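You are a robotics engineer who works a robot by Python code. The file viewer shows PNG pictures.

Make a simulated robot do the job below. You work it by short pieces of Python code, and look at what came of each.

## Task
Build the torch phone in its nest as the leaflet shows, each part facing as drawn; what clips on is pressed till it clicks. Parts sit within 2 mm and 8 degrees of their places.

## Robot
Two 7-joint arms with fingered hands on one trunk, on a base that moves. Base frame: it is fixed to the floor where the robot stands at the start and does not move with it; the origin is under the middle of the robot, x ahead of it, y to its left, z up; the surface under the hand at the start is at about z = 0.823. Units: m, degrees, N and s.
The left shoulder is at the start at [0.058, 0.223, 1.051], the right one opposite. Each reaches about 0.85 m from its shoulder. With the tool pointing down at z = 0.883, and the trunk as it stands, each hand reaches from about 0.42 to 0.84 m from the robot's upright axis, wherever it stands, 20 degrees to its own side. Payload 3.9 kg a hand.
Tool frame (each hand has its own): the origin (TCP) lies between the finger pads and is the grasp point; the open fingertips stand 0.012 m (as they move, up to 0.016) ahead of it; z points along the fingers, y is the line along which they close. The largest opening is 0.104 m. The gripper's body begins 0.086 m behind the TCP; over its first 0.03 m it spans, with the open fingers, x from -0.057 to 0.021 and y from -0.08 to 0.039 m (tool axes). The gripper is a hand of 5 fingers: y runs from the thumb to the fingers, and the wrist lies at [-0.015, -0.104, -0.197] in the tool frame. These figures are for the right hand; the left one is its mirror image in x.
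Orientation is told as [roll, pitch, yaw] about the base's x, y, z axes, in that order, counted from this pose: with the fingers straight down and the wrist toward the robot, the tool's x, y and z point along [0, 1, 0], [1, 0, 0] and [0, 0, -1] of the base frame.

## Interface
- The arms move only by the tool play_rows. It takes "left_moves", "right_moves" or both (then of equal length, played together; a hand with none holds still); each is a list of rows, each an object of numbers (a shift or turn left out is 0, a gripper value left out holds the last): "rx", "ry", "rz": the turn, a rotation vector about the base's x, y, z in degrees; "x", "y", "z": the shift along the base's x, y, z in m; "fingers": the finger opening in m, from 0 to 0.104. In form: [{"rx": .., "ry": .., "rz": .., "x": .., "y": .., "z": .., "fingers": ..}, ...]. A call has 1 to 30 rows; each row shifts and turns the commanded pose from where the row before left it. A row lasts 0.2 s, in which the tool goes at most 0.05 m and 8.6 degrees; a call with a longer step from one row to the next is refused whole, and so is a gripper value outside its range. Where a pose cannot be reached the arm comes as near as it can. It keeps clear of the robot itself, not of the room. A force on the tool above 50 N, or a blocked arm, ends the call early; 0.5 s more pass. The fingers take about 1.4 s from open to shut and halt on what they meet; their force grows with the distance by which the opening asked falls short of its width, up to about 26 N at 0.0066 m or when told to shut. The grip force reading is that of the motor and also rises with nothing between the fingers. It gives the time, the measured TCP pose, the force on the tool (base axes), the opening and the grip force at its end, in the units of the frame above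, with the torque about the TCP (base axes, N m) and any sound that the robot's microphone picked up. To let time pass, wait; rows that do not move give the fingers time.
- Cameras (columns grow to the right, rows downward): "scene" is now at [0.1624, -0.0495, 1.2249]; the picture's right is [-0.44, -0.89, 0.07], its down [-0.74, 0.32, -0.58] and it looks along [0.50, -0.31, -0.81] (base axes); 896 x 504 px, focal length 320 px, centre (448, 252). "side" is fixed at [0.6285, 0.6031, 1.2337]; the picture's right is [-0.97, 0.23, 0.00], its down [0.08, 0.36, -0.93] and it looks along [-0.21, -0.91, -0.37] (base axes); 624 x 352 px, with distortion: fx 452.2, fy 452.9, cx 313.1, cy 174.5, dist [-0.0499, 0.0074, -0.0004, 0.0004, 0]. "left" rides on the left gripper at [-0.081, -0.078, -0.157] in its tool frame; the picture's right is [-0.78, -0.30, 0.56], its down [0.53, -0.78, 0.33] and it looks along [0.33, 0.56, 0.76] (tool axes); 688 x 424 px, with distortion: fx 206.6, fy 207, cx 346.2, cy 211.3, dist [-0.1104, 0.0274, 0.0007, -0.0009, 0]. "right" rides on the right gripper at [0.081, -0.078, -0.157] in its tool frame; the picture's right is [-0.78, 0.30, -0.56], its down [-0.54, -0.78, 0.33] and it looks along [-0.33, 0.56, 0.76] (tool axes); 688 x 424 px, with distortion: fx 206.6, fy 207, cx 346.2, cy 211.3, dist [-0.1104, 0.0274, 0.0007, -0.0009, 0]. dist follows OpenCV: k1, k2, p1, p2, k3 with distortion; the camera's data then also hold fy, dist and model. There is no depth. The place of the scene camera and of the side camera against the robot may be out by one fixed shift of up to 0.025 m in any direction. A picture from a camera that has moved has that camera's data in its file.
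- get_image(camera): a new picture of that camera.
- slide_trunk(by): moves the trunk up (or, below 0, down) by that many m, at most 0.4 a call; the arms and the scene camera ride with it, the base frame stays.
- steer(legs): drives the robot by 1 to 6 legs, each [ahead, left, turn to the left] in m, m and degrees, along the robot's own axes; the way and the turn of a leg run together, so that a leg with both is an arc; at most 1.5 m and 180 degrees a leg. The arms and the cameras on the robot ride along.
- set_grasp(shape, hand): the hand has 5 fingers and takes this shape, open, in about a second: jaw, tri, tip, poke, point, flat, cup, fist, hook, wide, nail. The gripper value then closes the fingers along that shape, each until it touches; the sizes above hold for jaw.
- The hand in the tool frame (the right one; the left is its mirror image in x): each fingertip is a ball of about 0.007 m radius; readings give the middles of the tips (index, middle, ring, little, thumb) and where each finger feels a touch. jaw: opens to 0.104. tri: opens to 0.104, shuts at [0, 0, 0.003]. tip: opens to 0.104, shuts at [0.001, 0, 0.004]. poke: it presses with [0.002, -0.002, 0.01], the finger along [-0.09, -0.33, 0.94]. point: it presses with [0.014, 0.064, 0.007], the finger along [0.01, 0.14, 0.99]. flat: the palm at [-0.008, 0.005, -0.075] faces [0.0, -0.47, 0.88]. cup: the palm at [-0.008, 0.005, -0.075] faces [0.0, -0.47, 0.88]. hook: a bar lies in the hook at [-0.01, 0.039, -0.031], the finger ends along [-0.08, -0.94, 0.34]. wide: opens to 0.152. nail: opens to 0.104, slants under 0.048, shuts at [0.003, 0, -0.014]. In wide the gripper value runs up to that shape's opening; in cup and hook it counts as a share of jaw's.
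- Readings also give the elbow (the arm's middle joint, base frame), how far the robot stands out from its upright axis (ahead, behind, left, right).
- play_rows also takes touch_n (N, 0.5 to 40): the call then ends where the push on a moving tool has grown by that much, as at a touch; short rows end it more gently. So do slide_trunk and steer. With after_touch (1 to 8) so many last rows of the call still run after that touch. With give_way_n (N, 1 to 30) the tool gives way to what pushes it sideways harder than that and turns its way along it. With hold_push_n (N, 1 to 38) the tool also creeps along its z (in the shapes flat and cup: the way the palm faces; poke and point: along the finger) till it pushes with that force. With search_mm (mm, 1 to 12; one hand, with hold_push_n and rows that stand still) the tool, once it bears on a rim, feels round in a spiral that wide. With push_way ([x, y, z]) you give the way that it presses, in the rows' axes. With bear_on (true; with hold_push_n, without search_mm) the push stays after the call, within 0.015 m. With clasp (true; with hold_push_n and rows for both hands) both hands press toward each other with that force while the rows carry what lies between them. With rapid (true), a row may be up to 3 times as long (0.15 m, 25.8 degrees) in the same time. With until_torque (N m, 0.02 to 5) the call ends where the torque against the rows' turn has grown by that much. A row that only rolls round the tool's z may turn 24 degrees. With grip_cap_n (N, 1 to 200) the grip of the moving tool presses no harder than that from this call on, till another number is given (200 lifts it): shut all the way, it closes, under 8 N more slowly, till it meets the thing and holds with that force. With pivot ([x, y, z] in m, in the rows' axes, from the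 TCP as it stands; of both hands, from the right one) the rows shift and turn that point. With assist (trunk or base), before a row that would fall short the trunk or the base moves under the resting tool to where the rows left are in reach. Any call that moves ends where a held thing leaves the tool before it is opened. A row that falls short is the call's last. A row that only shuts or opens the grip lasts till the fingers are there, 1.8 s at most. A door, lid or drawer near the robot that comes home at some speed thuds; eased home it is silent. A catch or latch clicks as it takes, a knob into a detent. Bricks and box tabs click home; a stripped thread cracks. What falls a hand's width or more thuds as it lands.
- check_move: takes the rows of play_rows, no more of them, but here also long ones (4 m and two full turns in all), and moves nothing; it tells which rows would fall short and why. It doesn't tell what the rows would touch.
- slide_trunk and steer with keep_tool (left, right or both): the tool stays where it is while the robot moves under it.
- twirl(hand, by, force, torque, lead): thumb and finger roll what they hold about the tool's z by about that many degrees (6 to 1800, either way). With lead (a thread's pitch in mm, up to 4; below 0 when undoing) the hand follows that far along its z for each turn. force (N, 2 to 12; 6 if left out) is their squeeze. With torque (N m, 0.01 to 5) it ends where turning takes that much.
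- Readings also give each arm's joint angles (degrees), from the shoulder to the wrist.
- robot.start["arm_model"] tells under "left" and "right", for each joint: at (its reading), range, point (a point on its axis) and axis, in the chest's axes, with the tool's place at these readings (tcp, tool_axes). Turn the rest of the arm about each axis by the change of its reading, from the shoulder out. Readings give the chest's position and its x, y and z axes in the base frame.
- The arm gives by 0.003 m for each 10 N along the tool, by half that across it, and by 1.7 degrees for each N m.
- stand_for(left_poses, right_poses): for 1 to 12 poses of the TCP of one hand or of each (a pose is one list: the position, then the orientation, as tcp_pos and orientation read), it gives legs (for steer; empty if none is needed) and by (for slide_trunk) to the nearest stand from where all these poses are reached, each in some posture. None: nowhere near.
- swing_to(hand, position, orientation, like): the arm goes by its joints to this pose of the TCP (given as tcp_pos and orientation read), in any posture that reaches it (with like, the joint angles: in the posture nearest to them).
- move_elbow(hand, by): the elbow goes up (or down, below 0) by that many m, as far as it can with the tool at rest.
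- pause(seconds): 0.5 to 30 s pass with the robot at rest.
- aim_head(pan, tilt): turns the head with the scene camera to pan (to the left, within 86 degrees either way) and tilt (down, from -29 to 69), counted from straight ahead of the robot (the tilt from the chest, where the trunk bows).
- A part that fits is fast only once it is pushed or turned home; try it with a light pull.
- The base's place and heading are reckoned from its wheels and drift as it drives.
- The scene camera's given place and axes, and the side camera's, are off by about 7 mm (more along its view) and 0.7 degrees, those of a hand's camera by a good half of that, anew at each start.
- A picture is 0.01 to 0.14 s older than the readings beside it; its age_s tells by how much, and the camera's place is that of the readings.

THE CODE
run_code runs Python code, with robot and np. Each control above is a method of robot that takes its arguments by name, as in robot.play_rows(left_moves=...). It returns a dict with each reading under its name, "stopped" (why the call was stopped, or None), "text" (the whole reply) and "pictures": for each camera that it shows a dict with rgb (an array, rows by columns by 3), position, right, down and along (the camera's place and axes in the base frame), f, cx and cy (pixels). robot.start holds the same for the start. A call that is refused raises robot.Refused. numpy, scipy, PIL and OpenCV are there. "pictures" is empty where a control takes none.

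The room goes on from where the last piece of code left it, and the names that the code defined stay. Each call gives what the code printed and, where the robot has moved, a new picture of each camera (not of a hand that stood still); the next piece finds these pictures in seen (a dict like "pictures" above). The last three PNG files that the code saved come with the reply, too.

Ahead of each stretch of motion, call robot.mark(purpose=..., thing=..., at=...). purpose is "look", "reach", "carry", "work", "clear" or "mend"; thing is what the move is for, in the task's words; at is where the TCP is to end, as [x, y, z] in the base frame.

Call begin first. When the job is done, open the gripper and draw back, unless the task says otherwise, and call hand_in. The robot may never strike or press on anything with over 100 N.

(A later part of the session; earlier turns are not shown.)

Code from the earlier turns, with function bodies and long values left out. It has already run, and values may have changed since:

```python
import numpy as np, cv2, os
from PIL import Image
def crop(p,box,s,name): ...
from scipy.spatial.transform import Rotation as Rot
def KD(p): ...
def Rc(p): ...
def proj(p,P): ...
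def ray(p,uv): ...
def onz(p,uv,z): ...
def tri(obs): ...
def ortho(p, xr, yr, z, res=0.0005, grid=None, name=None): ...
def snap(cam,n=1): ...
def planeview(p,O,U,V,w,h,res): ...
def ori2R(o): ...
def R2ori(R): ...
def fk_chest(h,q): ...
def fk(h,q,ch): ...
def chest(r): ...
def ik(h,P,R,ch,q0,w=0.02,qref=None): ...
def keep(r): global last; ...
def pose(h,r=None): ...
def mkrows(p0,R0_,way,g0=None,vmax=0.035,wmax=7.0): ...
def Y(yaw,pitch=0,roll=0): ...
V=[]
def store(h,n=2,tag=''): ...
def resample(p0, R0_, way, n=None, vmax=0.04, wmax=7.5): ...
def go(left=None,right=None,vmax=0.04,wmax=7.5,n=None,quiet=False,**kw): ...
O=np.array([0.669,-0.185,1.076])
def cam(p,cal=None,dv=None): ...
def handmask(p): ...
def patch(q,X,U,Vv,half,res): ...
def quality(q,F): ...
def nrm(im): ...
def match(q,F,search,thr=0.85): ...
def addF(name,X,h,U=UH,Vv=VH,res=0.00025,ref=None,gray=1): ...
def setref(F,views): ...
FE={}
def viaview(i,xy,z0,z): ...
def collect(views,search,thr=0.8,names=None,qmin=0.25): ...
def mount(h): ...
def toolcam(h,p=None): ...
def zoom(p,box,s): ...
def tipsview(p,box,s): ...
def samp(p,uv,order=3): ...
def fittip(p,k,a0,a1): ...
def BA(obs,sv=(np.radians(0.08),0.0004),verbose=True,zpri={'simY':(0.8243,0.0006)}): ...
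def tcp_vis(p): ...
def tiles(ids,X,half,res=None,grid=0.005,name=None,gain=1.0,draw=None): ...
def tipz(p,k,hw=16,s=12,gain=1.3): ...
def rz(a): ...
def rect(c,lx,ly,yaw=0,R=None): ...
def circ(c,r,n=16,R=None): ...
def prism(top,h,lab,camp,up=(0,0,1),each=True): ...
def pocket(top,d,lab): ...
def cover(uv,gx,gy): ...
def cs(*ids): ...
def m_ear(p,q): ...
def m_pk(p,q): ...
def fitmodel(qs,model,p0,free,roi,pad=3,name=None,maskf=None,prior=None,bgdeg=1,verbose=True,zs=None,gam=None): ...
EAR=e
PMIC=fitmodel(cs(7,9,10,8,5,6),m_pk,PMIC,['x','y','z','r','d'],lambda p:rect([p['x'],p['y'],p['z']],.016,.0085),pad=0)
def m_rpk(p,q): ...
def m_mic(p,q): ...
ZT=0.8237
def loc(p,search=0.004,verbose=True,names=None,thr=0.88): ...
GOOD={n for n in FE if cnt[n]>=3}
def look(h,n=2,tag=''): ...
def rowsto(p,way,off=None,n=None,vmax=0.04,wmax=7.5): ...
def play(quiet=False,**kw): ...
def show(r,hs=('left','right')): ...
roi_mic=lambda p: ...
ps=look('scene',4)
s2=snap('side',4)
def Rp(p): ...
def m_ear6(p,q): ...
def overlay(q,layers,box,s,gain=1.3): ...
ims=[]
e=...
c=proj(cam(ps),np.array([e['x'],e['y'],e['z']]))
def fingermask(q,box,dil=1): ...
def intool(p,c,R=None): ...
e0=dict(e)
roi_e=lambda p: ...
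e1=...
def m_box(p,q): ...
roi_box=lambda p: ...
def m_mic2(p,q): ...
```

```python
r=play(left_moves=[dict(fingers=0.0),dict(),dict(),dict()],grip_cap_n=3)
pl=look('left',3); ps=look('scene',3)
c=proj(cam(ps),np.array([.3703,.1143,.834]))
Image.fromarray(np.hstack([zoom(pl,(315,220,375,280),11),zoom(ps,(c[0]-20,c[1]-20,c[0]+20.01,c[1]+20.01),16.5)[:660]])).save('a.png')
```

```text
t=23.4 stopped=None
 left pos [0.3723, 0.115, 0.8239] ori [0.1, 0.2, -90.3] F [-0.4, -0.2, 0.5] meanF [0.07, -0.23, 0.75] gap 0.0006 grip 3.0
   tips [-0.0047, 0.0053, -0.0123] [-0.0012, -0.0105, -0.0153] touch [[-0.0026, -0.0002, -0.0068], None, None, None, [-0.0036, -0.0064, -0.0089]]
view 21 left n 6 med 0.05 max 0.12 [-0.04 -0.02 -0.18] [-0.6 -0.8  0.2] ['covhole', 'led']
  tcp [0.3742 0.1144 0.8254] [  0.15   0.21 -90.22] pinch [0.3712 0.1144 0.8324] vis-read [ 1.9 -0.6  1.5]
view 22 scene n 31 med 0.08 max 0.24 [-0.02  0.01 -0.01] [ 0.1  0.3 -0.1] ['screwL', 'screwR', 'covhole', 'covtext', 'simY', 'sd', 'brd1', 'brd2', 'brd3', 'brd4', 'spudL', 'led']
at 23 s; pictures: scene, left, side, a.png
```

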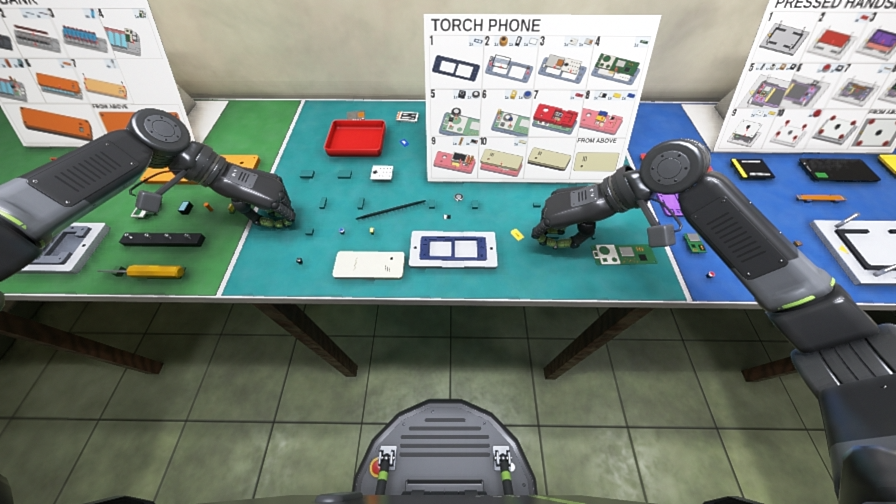

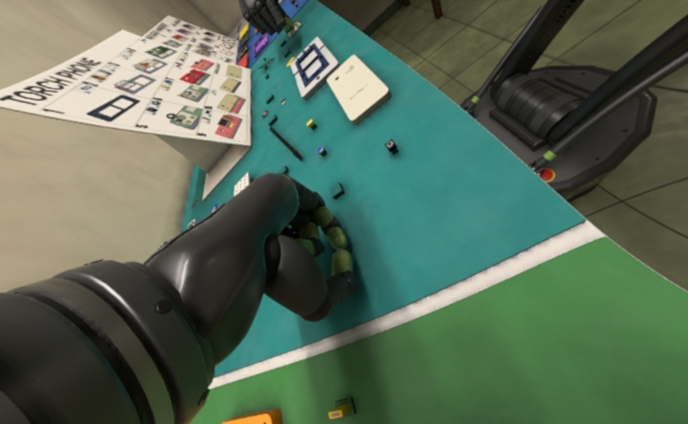

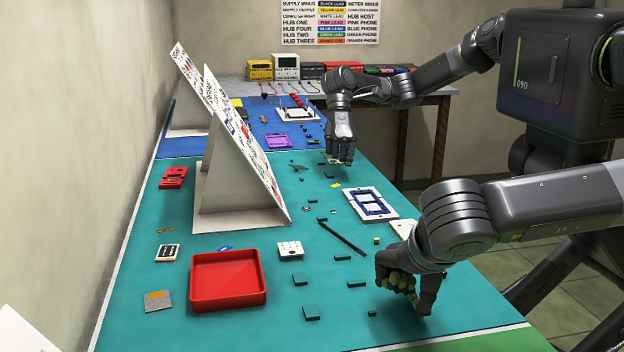

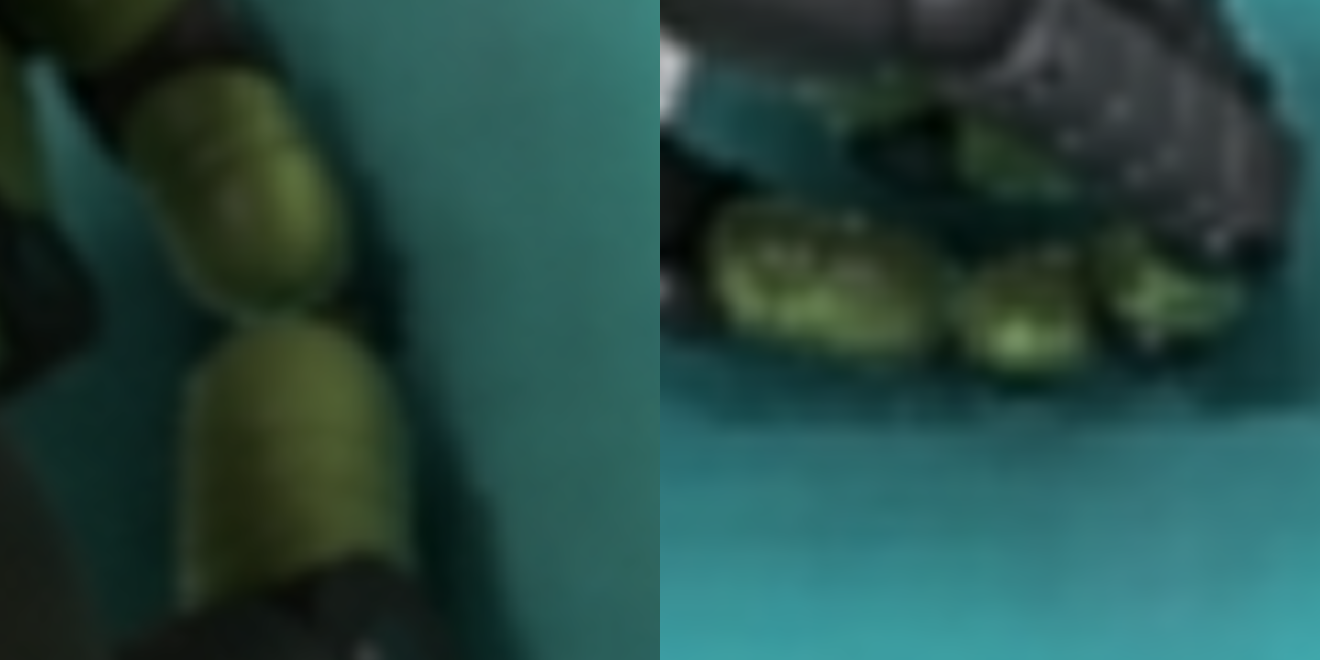

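```python
robot.mark(purpose='carry',thing='microphone',at=[0.319,-0.292,0.830])
r=play(left_moves=[dict(z=0.004),dict(z=0.008),dict(z=0.008),dict(z=0.008)])
pl=look('left',3); ps=look('scene',3); s2=snap('side',3)
c=proj(cam(ps),np.array([.3703,.1143,.85]))
Image.fromarray(np.hstack([zoom(pl,(315,220,375,280),11),zoom(ps,(c[0]-20,c[1]-20,c[0]+20.01,c[1]+20.01),16.5)[:660]])).save('a.png')
Image.fromarray(zoom(s2,(380,260,450,320),12)).save('b.png')
```

```text
t=24.7 stopped=None
 left pos [0.3722, 0.1156, 0.8523] ori [0.1, 0.3, -90.1] F [0.0, 0.6, -0.6] meanF None gap 0.0003 grip 3.6
   tips [-0.0047, 0.0053, -0.0123] [-0.0012, -0.0105, -0.0153] touch [[-0.0025, 0.0, -0.008], None, None, None, [-0.0031, -0.0061, -0.0075]]
view 23 left n 6 med 0.07 max 0.09 [-0.04 -0.09  0.04] [0.6 0.3 0.3] ['covhole', 'led']
  tcp [0.3732 0.1146 0.8533] [  0.21   0.28 -90.12] pinch [0.3702 0.1145 0.8603] vis-read [ 1. -1.  1.]
view 24 scene n 30 med 0.08 max 0.38 [-0.01  0.02 -0.01] [0.2 0.4 0.1] ['screwL', 'screwR', 'covhole', 'simY', 'sd', 'brd1', 'brd2', 'brd3', 'brd4', 'spudL', 'led']
at 25 s; pictures: scene, left, side, a.png, b.png
```

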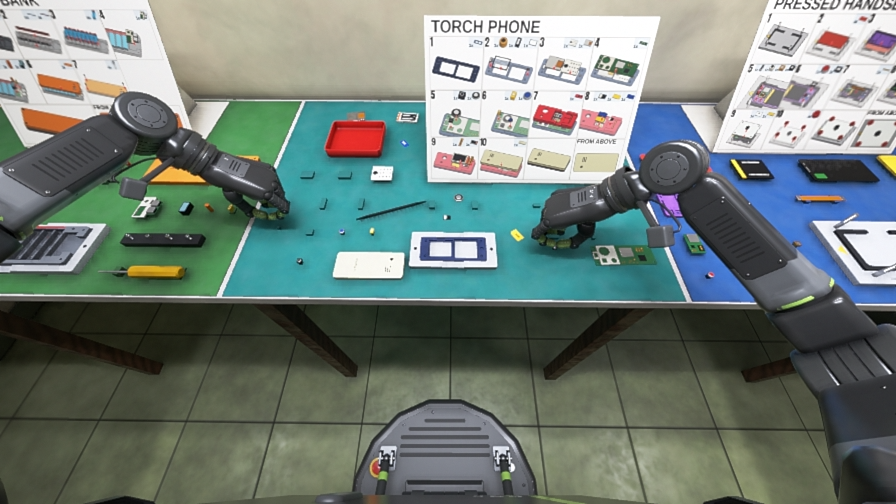

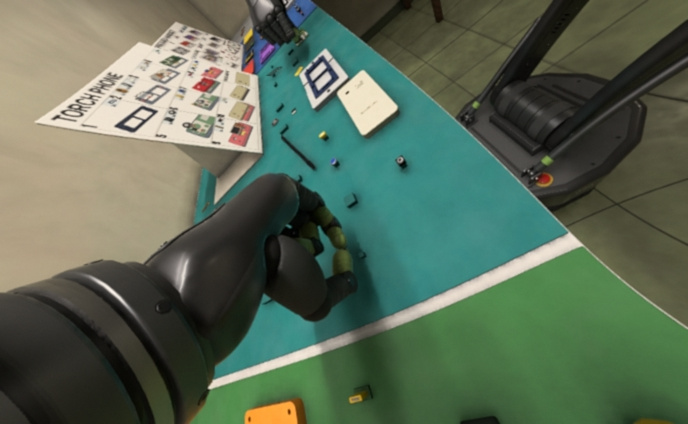

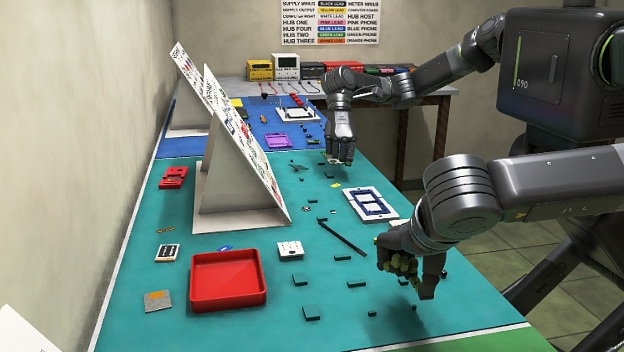

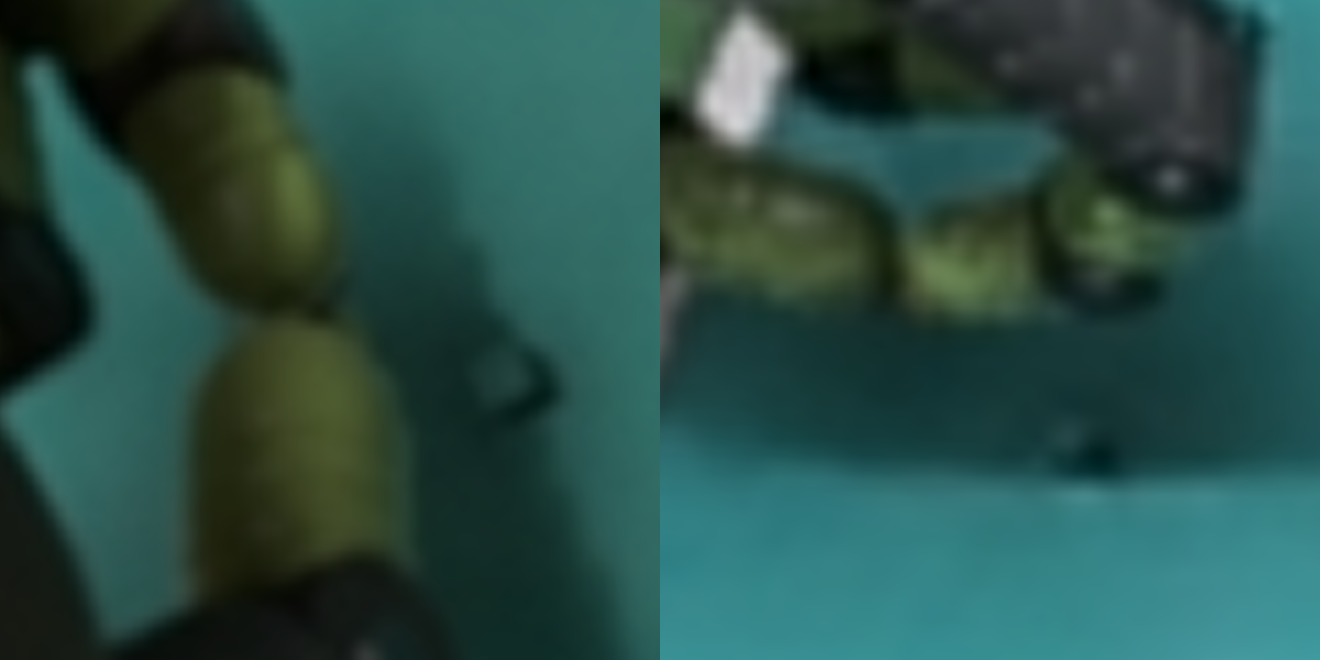

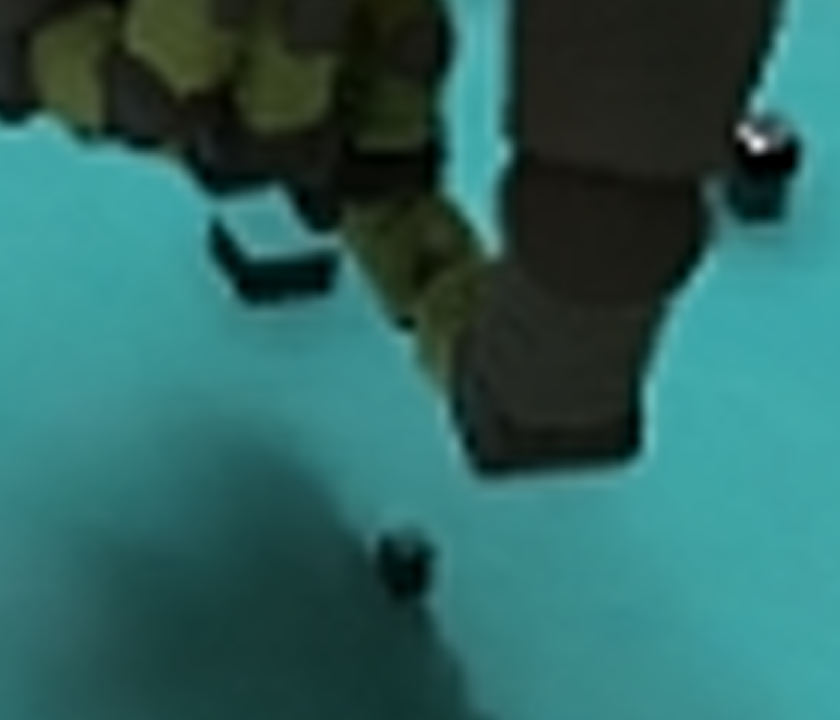

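```python
for n in ('ear','mic'): FE.pop(n,None); GOOD.discard(n)
OFF=np.array([-0.0035,-0.0032,-0.0067])
L=rowsto(V[23],[((0.345,-0.08,0.872),Y(-90)),((0.320,-0.25,0.862),Y(-90)),((PMIC['x'],PMIC['y'],0.845),Y(-90))],off=OFF,n=14)
Rr=[dict(y=-0.005,z=0.002)]*9+[dict()]*5
r=play(left_moves=L,right_moves=Rr)
pl=look('left',3); pr=look('right',2); ps=look('scene',3)
t,R=tcp_vis(pl); print(t+R@OFF)
```

```text
t=25.8 stopped=stopped in row 4 (right hand): the held thing left the tool; the commanded pose is now the measured one
 left pos [0.3655, 0.0448, 0.8572] ori [0.0, -0.3, -90.1] F [0.1, 0.0, 1.4] meanF None gap 0.0003 grip 3.0
   tips [-0.0047, 0.0053, -0.0123] [-0.0012, -0.0105, -0.0153] touch [[-0.0023, 0.0001, -0.0084], None, None, None, [-0.0035, -0.0057, -0.0076]]
 right pos [0.314, -0.4298, 0.8519] ori [0.0, 0.0, 79.6] F [-0.1, 0.0, 0.6] meanF None gap 0.0 grip 5.0
   tips [0.005, 0.0042, -0.0148] [0.003, -0.0084, -0.0158] touch None
 stopped in row 4 (right hand): the held thing left the tool; the commanded pose is now the measured one
view 25 left n 11 med 0.06 max 0.29 [ 0.05 -0.01  0.06] [-0.2 -1.3  0.1] ['screwL', 'covhole', 'covtext', 'sd', 'led']
  tcp [0.3648 0.0429 0.8578] [ 8.000e-02 -2.000e-01 -8.994e+01] pinch [0.3618 0.0429 0.8648] vis-read [-0.7 -1.9  0.6]
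view 26 right n 10 med 0.12 max 0.34 [ 0.09  0.12 -0.06] [-0.8  0.7 -0.5] ['screwL', 'screwR', 'covhole', 'sd', 'brd1', 'brd2']
  tcp [ 0.3143 -0.4312  0.85  ] [ 1.100e-01 -4.000e-02  7.962e+01] pinch [ 0.3114 -0.4307  0.857 ] vis-read [ 0.3 -1.4 -1.9]
view 27 scene n 31 med 0.07 max 0.28 [ 0.    0.01 -0.02] [ 0.3 -0.5 -0.3] ['screwL', 'screwR', 'covhole', 'covtext', 'simY', 'sd', 'brd1', 'brd2', 'brd3', 'brd4', 'spudL', 'led']
[0.36127361 0.04614279 0.86452162]
at 26 s; pictures: scene, right, left, side
```

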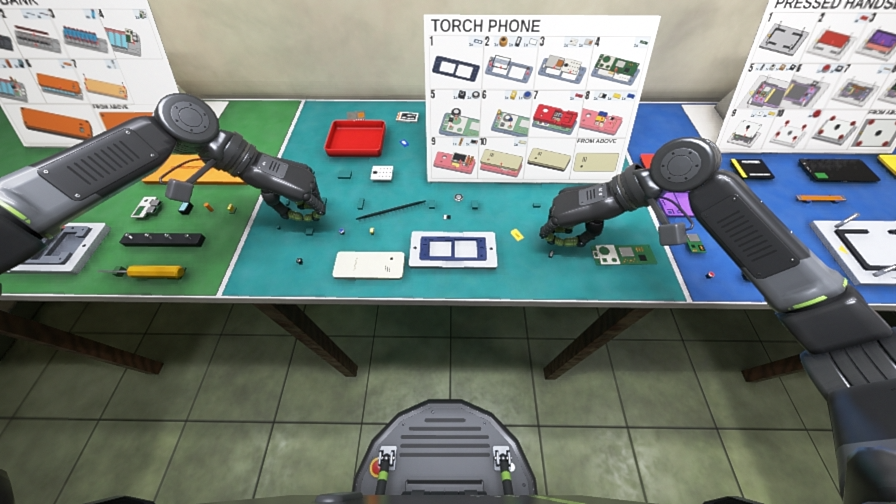

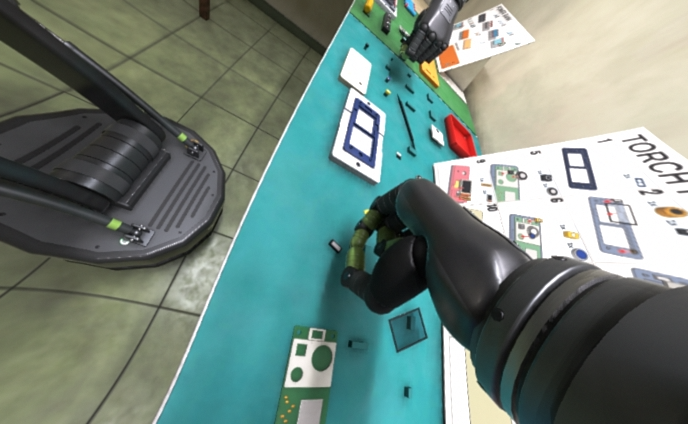

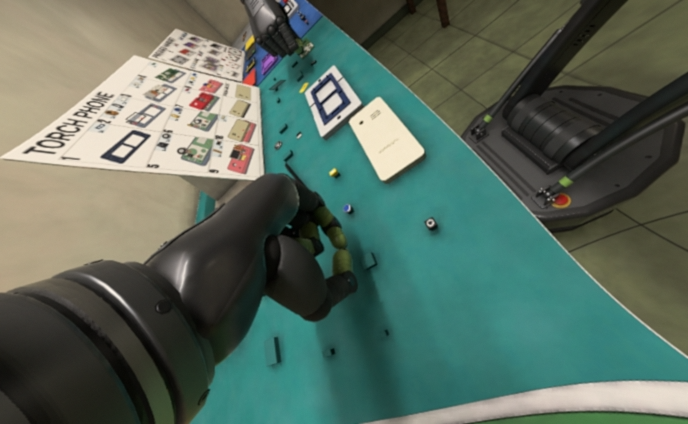

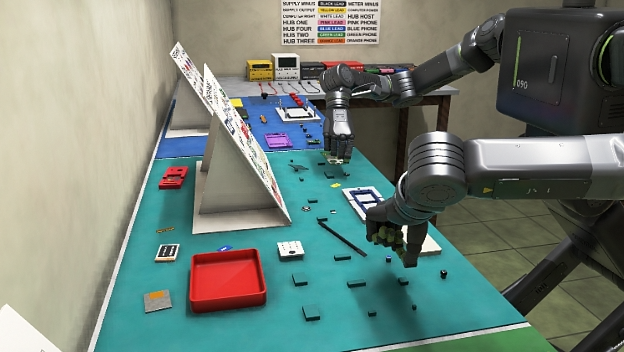

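```python
tiles([26,27,10],(0.309,-0.423,0.8277),0.015,name='a.png',gain=1.4)
Image.fromarray(np.hstack([zoom(V[25],(315,220,375,280),11),zoom(V[23],(315,220,375,280),11)])).save('b.png')
```

```text
at 26 s; pictures: a.png, b.png
```

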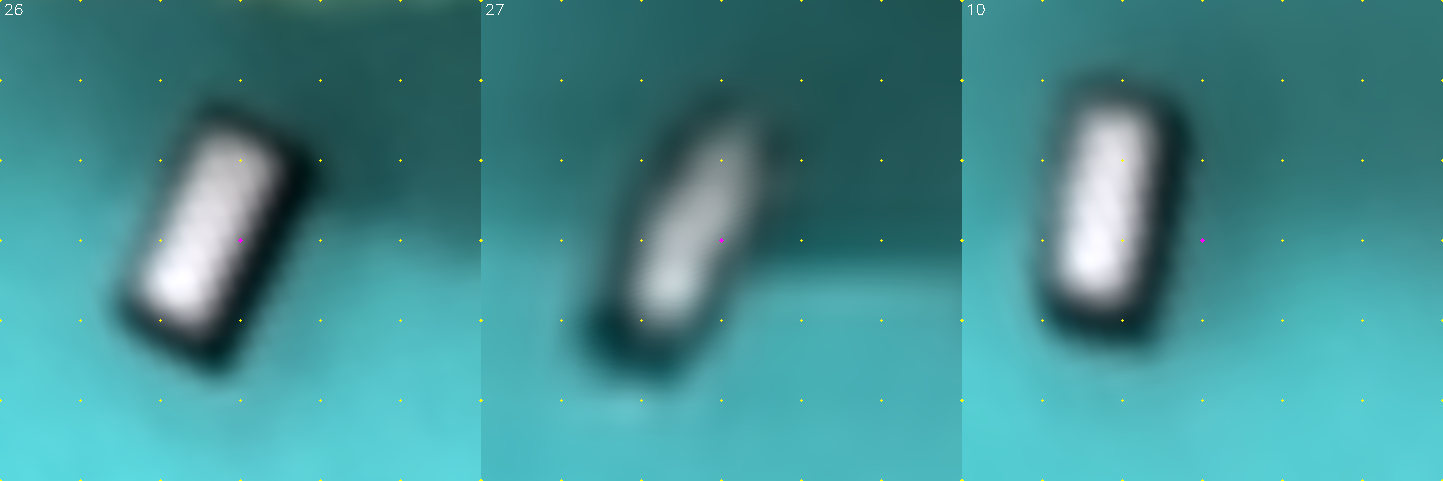

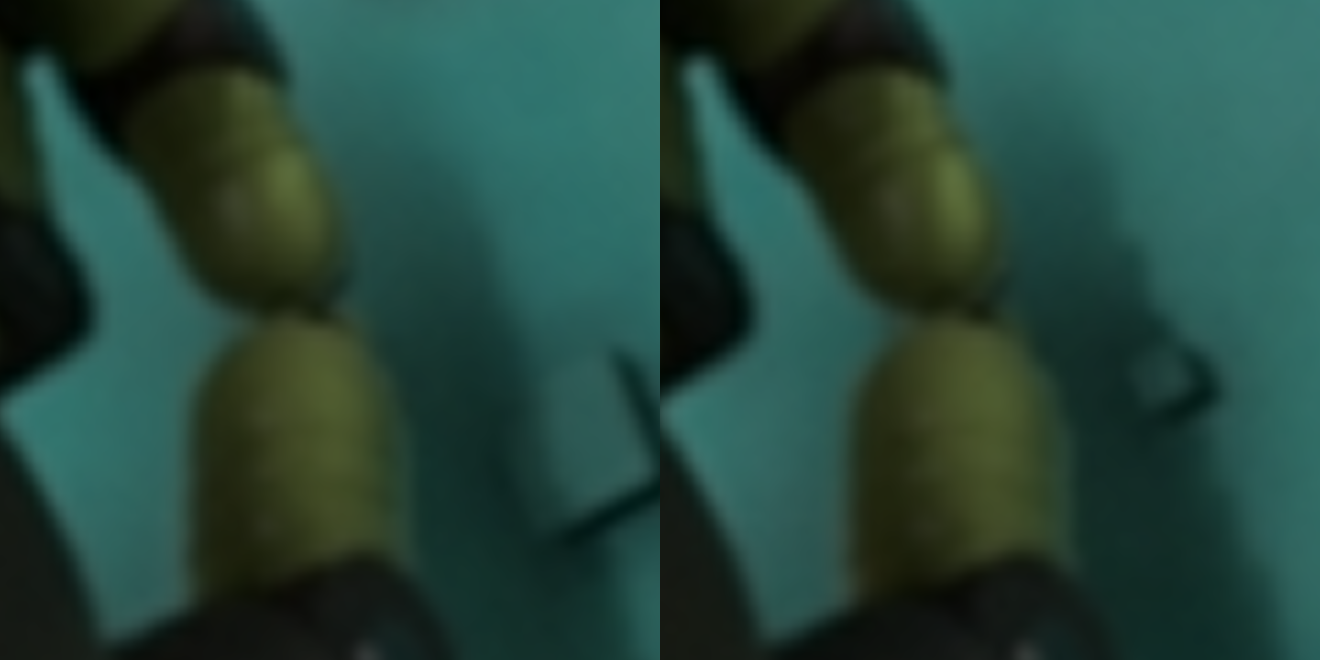

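```python
robot.mark(purpose='carry',thing='microphone',at=[0.319,-0.292,0.830])
L=rowsto(V[25],[((0.322,-0.24,0.860),Y(-90)),((PMIC['x'],PMIC['y'],0.8425),Y(-90))],off=OFF,n=10)
Rr=rowsto(V[26],[((0.30,-0.475,0.865),Y(65),0.016)],n=6)+[dict()]*4
r=play(left_moves=L,right_moves=Rr)
pl=look('left',3); pr=look('right',2); ps=look('scene',3)
t,R=tcp_vis(pl); print(t+R@OFF)
Image.fromarray(overlay(cam(pl),m_pk(PMIC,None)[:1],(300,200,400,300),9)).save('a.png')
```

```text
t=28.9 stopped=None
 left pos [0.3188, -0.2895, 0.8357] ori [-0.1, -0.1, -90.1] F [-0.2, 1.0, -0.1] meanF None gap 0.0003 grip 3.3
   tips [-0.0047, 0.0053, -0.0123] [-0.0012, -0.0105, -0.0153] touch [[-0.0033, -0.0005, -0.0082], None, None, None, [-0.0018, -0.0064, -0.0075]]
 right pos [0.304, -0.4769, 0.8589] ori [0.0, -0.1, 65.1] F [0.2, 0.7, 0.4] meanF None gap 0.0161 grip 0.0
   tips [0.0021, 0.0155, -0.0126] [0.0028, -0.0157, -0.0151] touch None
view 28 left n 6 med 0.13 max 0.24 [-0.1   0.05  0.04] [-0.8  0.   0.1] ['sd', 'brd1', 'brd2']
  tcp [ 0.3188 -0.292   0.8369] [-5.000e-02 -1.000e-02 -9.004e+01] pinch [ 0.3158 -0.292   0.8439] vis-read [ 0.  -2.5  1.2]
view 29 right n 12 med 0.11 max 0.19 [-0.01 -0.11  0.  ] [-1.6  0.5  0.1] ['covhole', 'brd3', 'brd4']
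  tcp [ 0.3031 -0.4773  0.8583] [ 2.000e-02 -1.600e-01  6.505e+01] pinch [ 0.3004 -0.476   0.8653] vis-read [-0.9 -0.4 -0.6]
view 30 scene n 24 med 0.07 max 0.41 [0.01 0.01 0.01] [ 0.1 -0.1 -0.1] ['screwL', 'covhole', 'sd', 'brd3', 'spudL', 'led']
[ 0.31532919 -0.28881665  0.84360925]
at 29 s; pictures: scene, right, left, side, a.png
```

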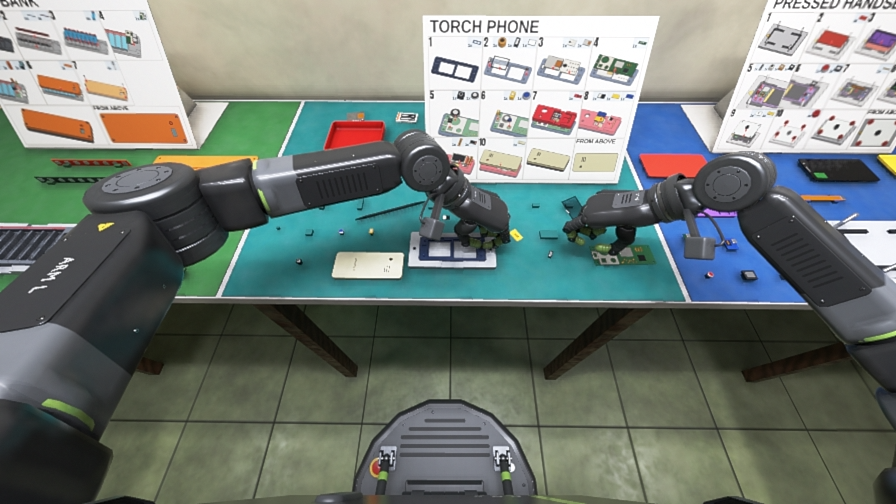

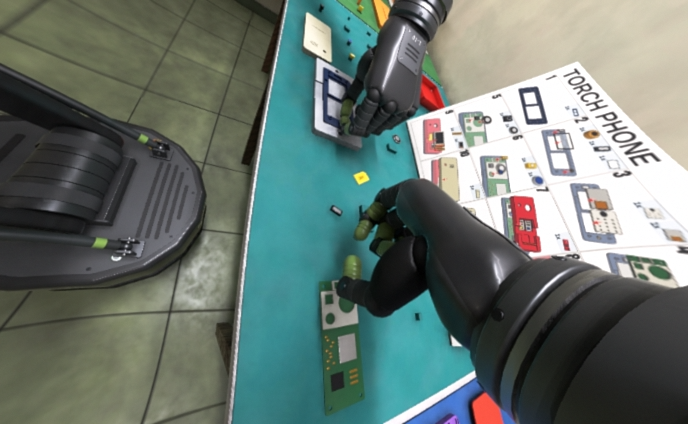

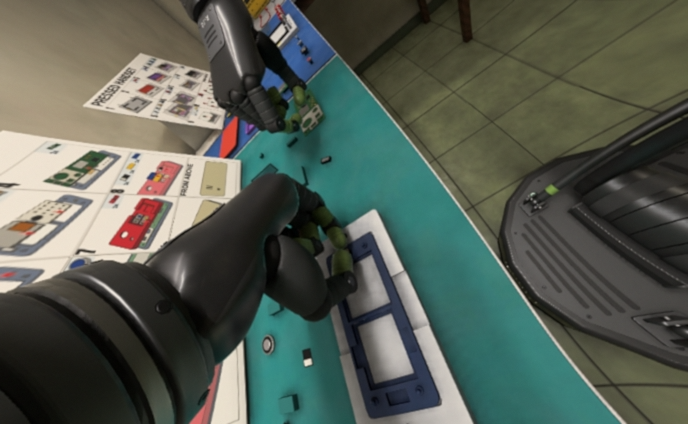

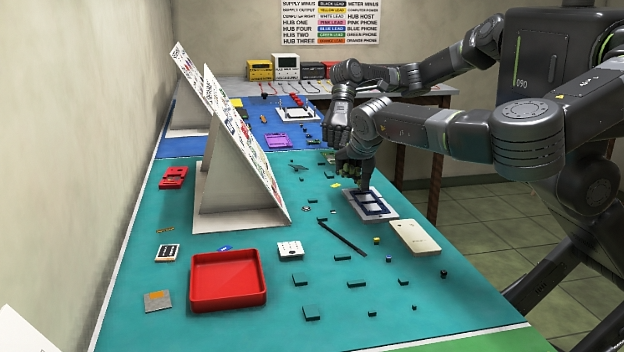

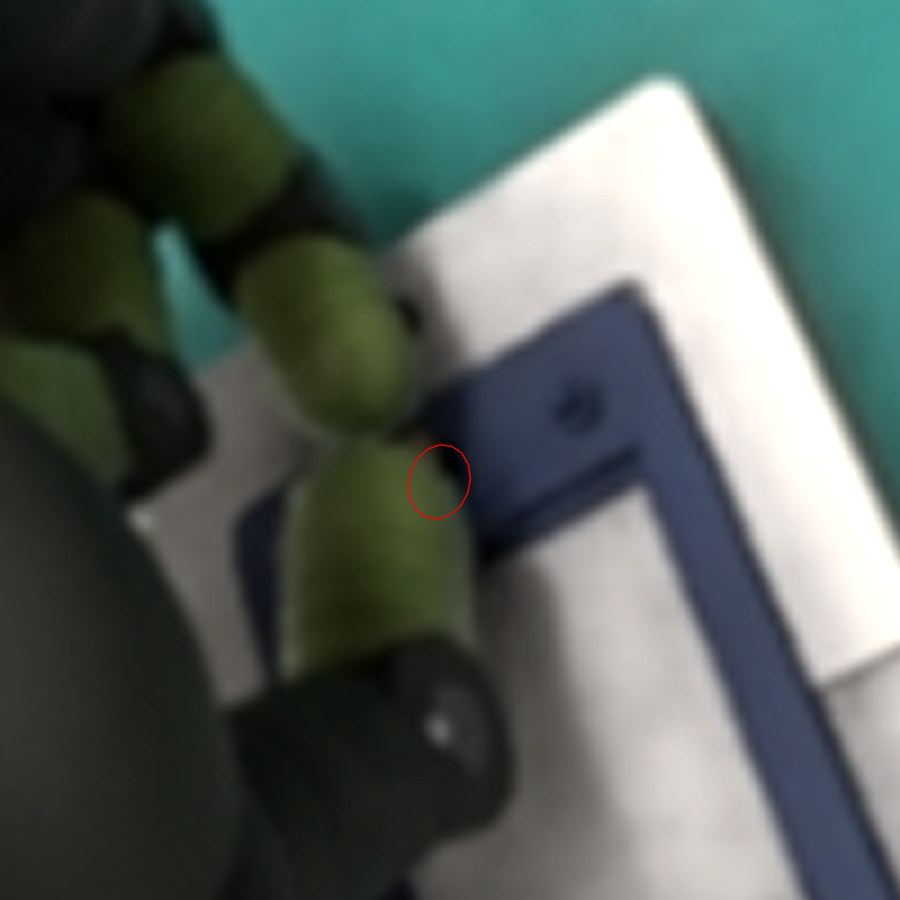

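```python
Xs=np.array([FE[n]['X'] for n in FE if n.startswith('lf') and n in GOOD]); c0=Xs.mean(0); nL=np.linalg.svd(Xs-c0)[2][2]; nL*=-np.sign(nL[0]); print(c0,nL,np.std((Xs-c0)@nL))
UL2=np.cross([0,0,1],nL); UL2/=np.linalg.norm(UL2); UL2*=-np.sign(UL2[1]); VL2=np.cross(nL,UL2); VL2*=-np.sign(VL2[2]); OL=O-nL*((O-c0)@nL)
def leaf(p,u0,v0,w,h,res=0.00015): return planeview(cam(p),OL+UL2*u0+VL2*v0,UL2,VL2,w,h,res)
Image.fromarray(leaf(V[28],0.195,0.03,0.22,0.19)).save('a.png')
Image.fromarray(np.clip(ortho(cam(V[28]),(0.27,0.365),(-0.325,-0.145),0.8363,0.00012,0.01)*1.7,0,255).astype(np.uint8)).save('b.png')
Image.fromarray(leaf(V[29],0.0,0.03,0.42,0.28,0.00028)).save('c.png')
```

```text
[ 0.56347472 -0.38615953  0.94988597] [-0.86412236  0.01074024  0.50316717] 0.00042059362318669894
at 29 s; pictures: a.png, b.png, c.png
```

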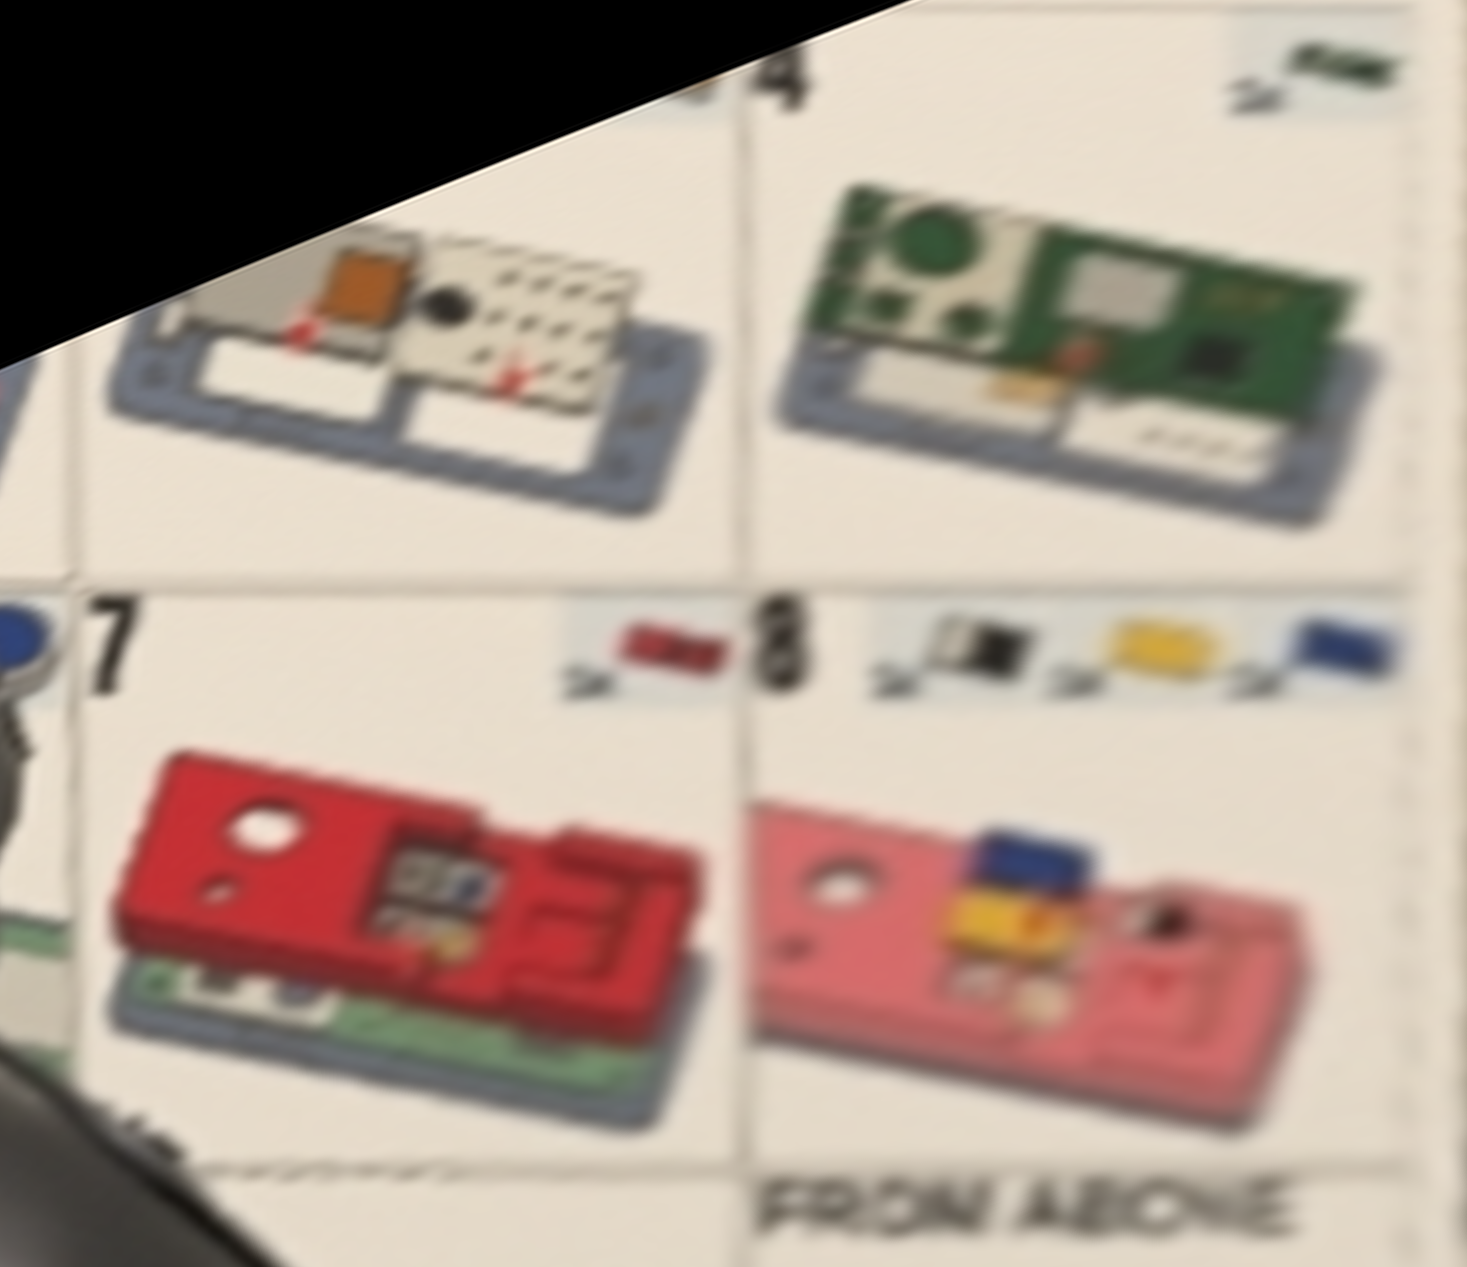

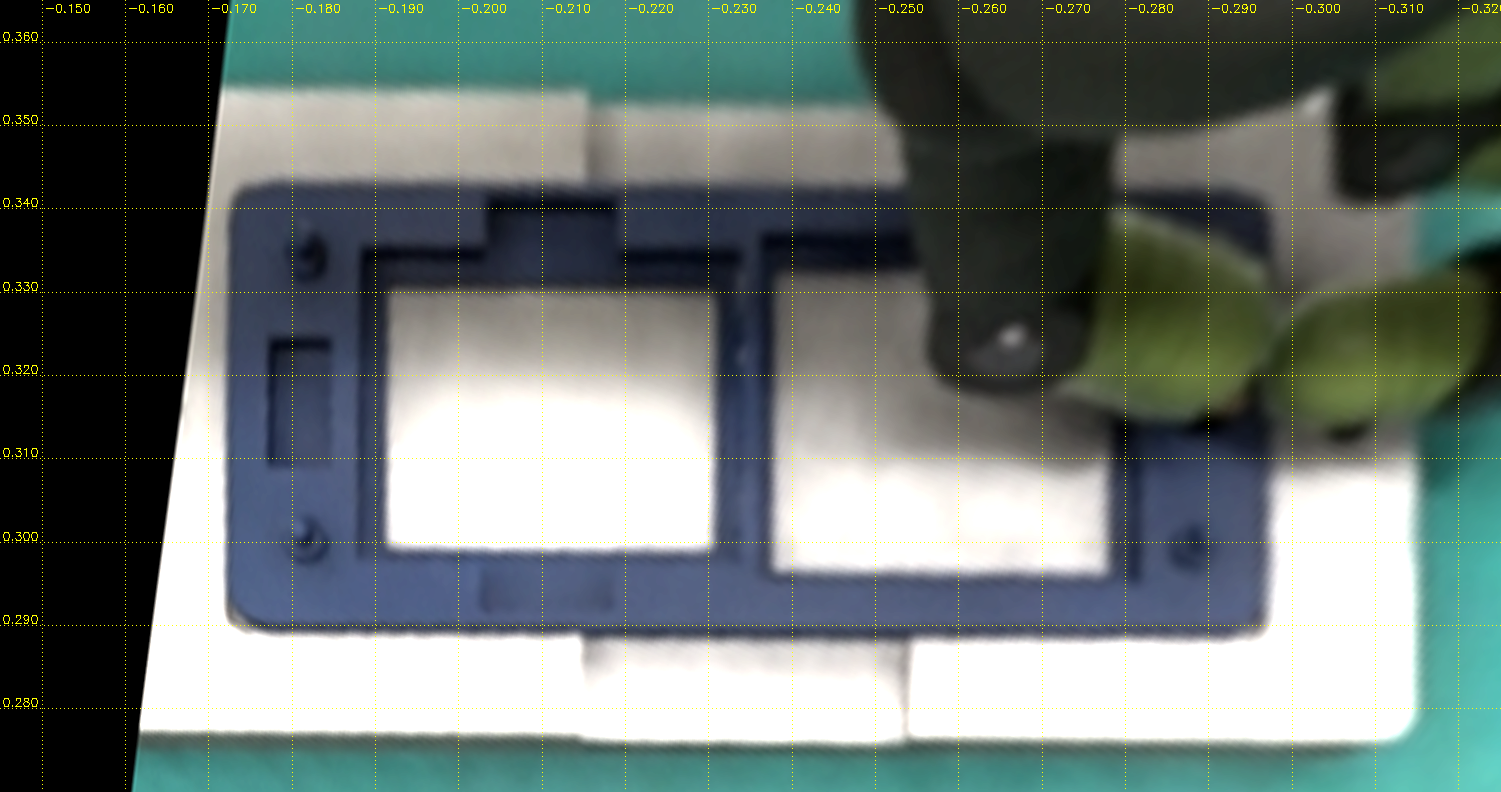

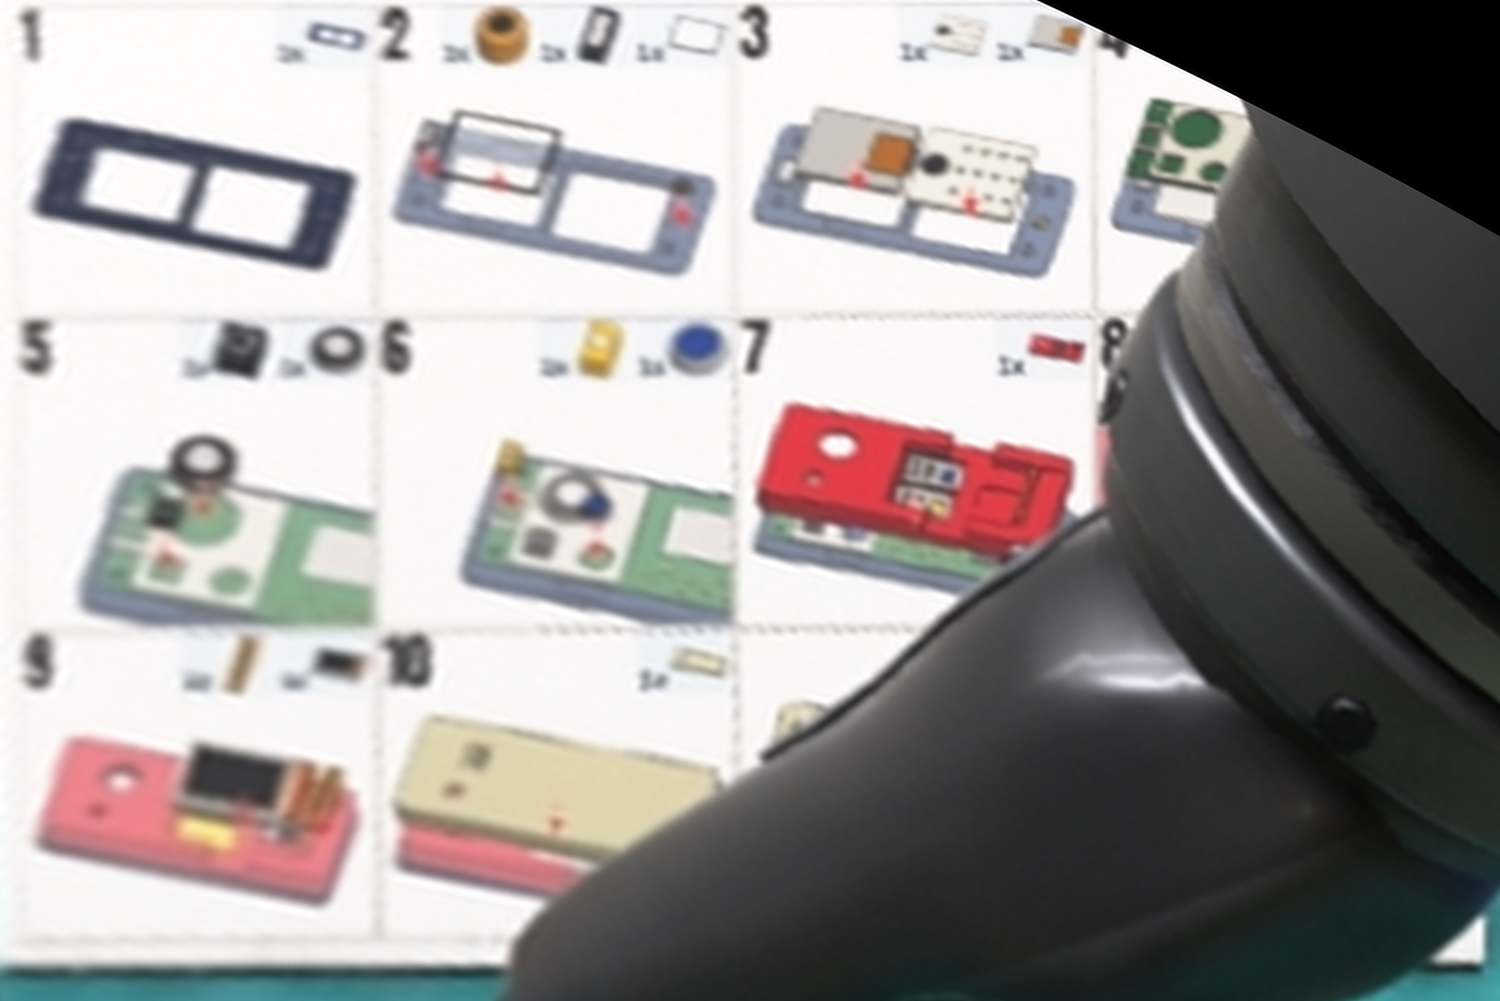

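```python
def overlay(q,layers,box,s,gain=1.3,gam=1.0):
    a=np.clip(255*(zoom(q,box,s)/255.)**gam*gain,0,255).astype(np.uint8).copy()
    for lab,poly,clip in layers:
        u=(proj(q,poly)-box[:2])*s
        if len(poly)>4 and lab.endswith('s'): u=cv2.convexHull(u.astype(np.float32))[:,0]
        cv2.polylines(a,[np.round(u*16).astype(np.int32)],True,(255,0,0),1,cv2.LINE_AA,4)
    return a
p8=snap('left',8); p8['cam']='left'
q=toolcam('left',p8)
Lr=[('t',circ([-.0035,-.0032,-.0092],.003),None),('b',circ([-.0035,-.0032,-.005],.003),None)]
q2=toolcam('left',V[25]); q3=toolcam('left',V[18])
Image.fromarray(np.hstack([overlay(q,[],(333,238,357,262),22,1.5,0.7),overlay(q,Lr,(333,238,357,262),22,1.5,0.7),overlay(q3,Lr,(333,238,357,262),22,1.5,0.7)])).save('a.png')
```

```text
at 29 s; pictures: a.png
```

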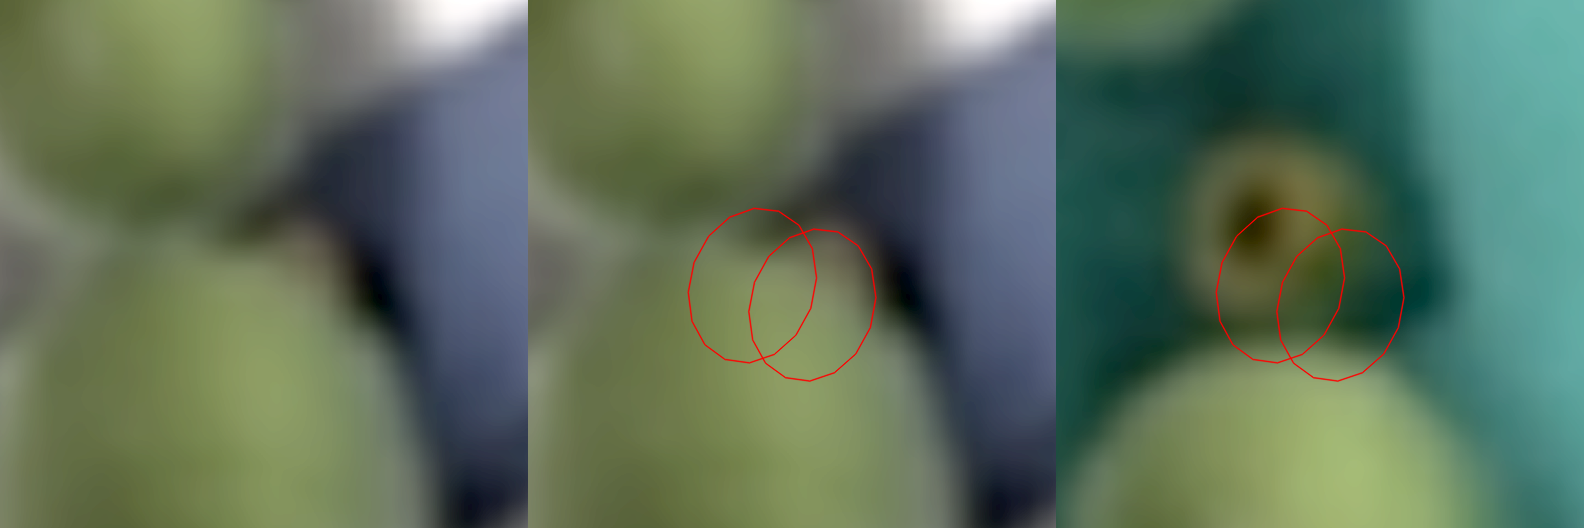

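```python
def addloc(name,X,h,ref,res=0.00025,gray=1):
    addF(name,X,h,res=res,ref=ref,gray=gray); setref(FE[name],None); GOOD.add(name)
for k,(x,y,z,h) in enumerate([(.3168,-.1809,.8363,.0095),(.2995,-.2855,.8363,.009),(.300,-.234,.8363,.008),(.335,-.211,.8363,.011),(.279,-.313,.834,.007),(.300,-.186,.8363,.009),(.283,-.253,.834,.009)]):
    addloc('L90_%d'%k,(x,y,z),h,28)
def handmask(p):
    if p['cam'] not in('left','right'): return np.zeros(p['rgb'].shape[:2],np.uint8)
    poly=np.array([[0,290],[75,258],[135,258],[190,215],[255,170],[298,172],[330,200],[349,235],[356,265],[360,292],[312,325],[262,303],[222,372],[215,424],[0,424]])
    if p['cam']=='right': poly=poly*[-1,1]+[696,0]
    m=np.zeros(p['rgb'].shape[:2],np.uint8); cv2.fillPoly(m,[poly.astype(np.int32)],1); return m
OFF=np.array([-0.0032,-0.0032,-0.0067])
L=rowsto(V[28],[((PMIC['x'],PMIC['y'],0.8392),Y(-90))],off=OFF,n=2); print(L)
r=play(left_moves=L)
pl=look('left',2); t,R=tcp_vis(pl); print(t+R@OFF)
```

```text
[{'x': 0.00021266150272969409, 'y': 7.588849265033337e-05, 'z': -0.0022033419270515164, 'rx': 0.0039015880981331155, 'ry': -0.024585745263008423, 'rz': 0.01886475752716698}, {'x': 0.00021266150272969409, 'y': 7.588849265038888e-05, 'z': -0.0022033419270516275, 'rx': 0.003901588098133117, 'ry': -0.024585745263008423, 'rz': 0.018864757527166987}]
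t=29.8 stopped=None
 left pos [0.3206, -0.2907, 0.831] ori [-0.1, -0.1, -90.1] F [-0.6, -0.3, 0.5] meanF None gap 0.0003 grip 3.1
   tips [-0.0047, 0.0053, -0.0123] [-0.0012, -0.0105, -0.0153] touch [[-0.0032, 0.0002, -0.0084], None, None, None, [-0.0026, -0.0053, -0.009]]
view 31 left n 12 med 0.08 max 0.20 [-0.08 -0.05 -0.05] [-0.6 -0.7  0.7] ['sd', 'brd1', 'brd2', 'L90_0', 'L90_2', 'L90_3', 'L90_4', 'L90_5', 'L90_6']
  tcp [ 0.3196 -0.2913  0.8337] [-5.000e-02  1.000e-02 -9.001e+01] pinch [ 0.3166 -0.2913  0.8407] vis-read [-1.  -0.6  2.7]
[ 0.31638794 -0.28814664  0.8403568 ]
at 30 s; pictures: scene, left, side
```

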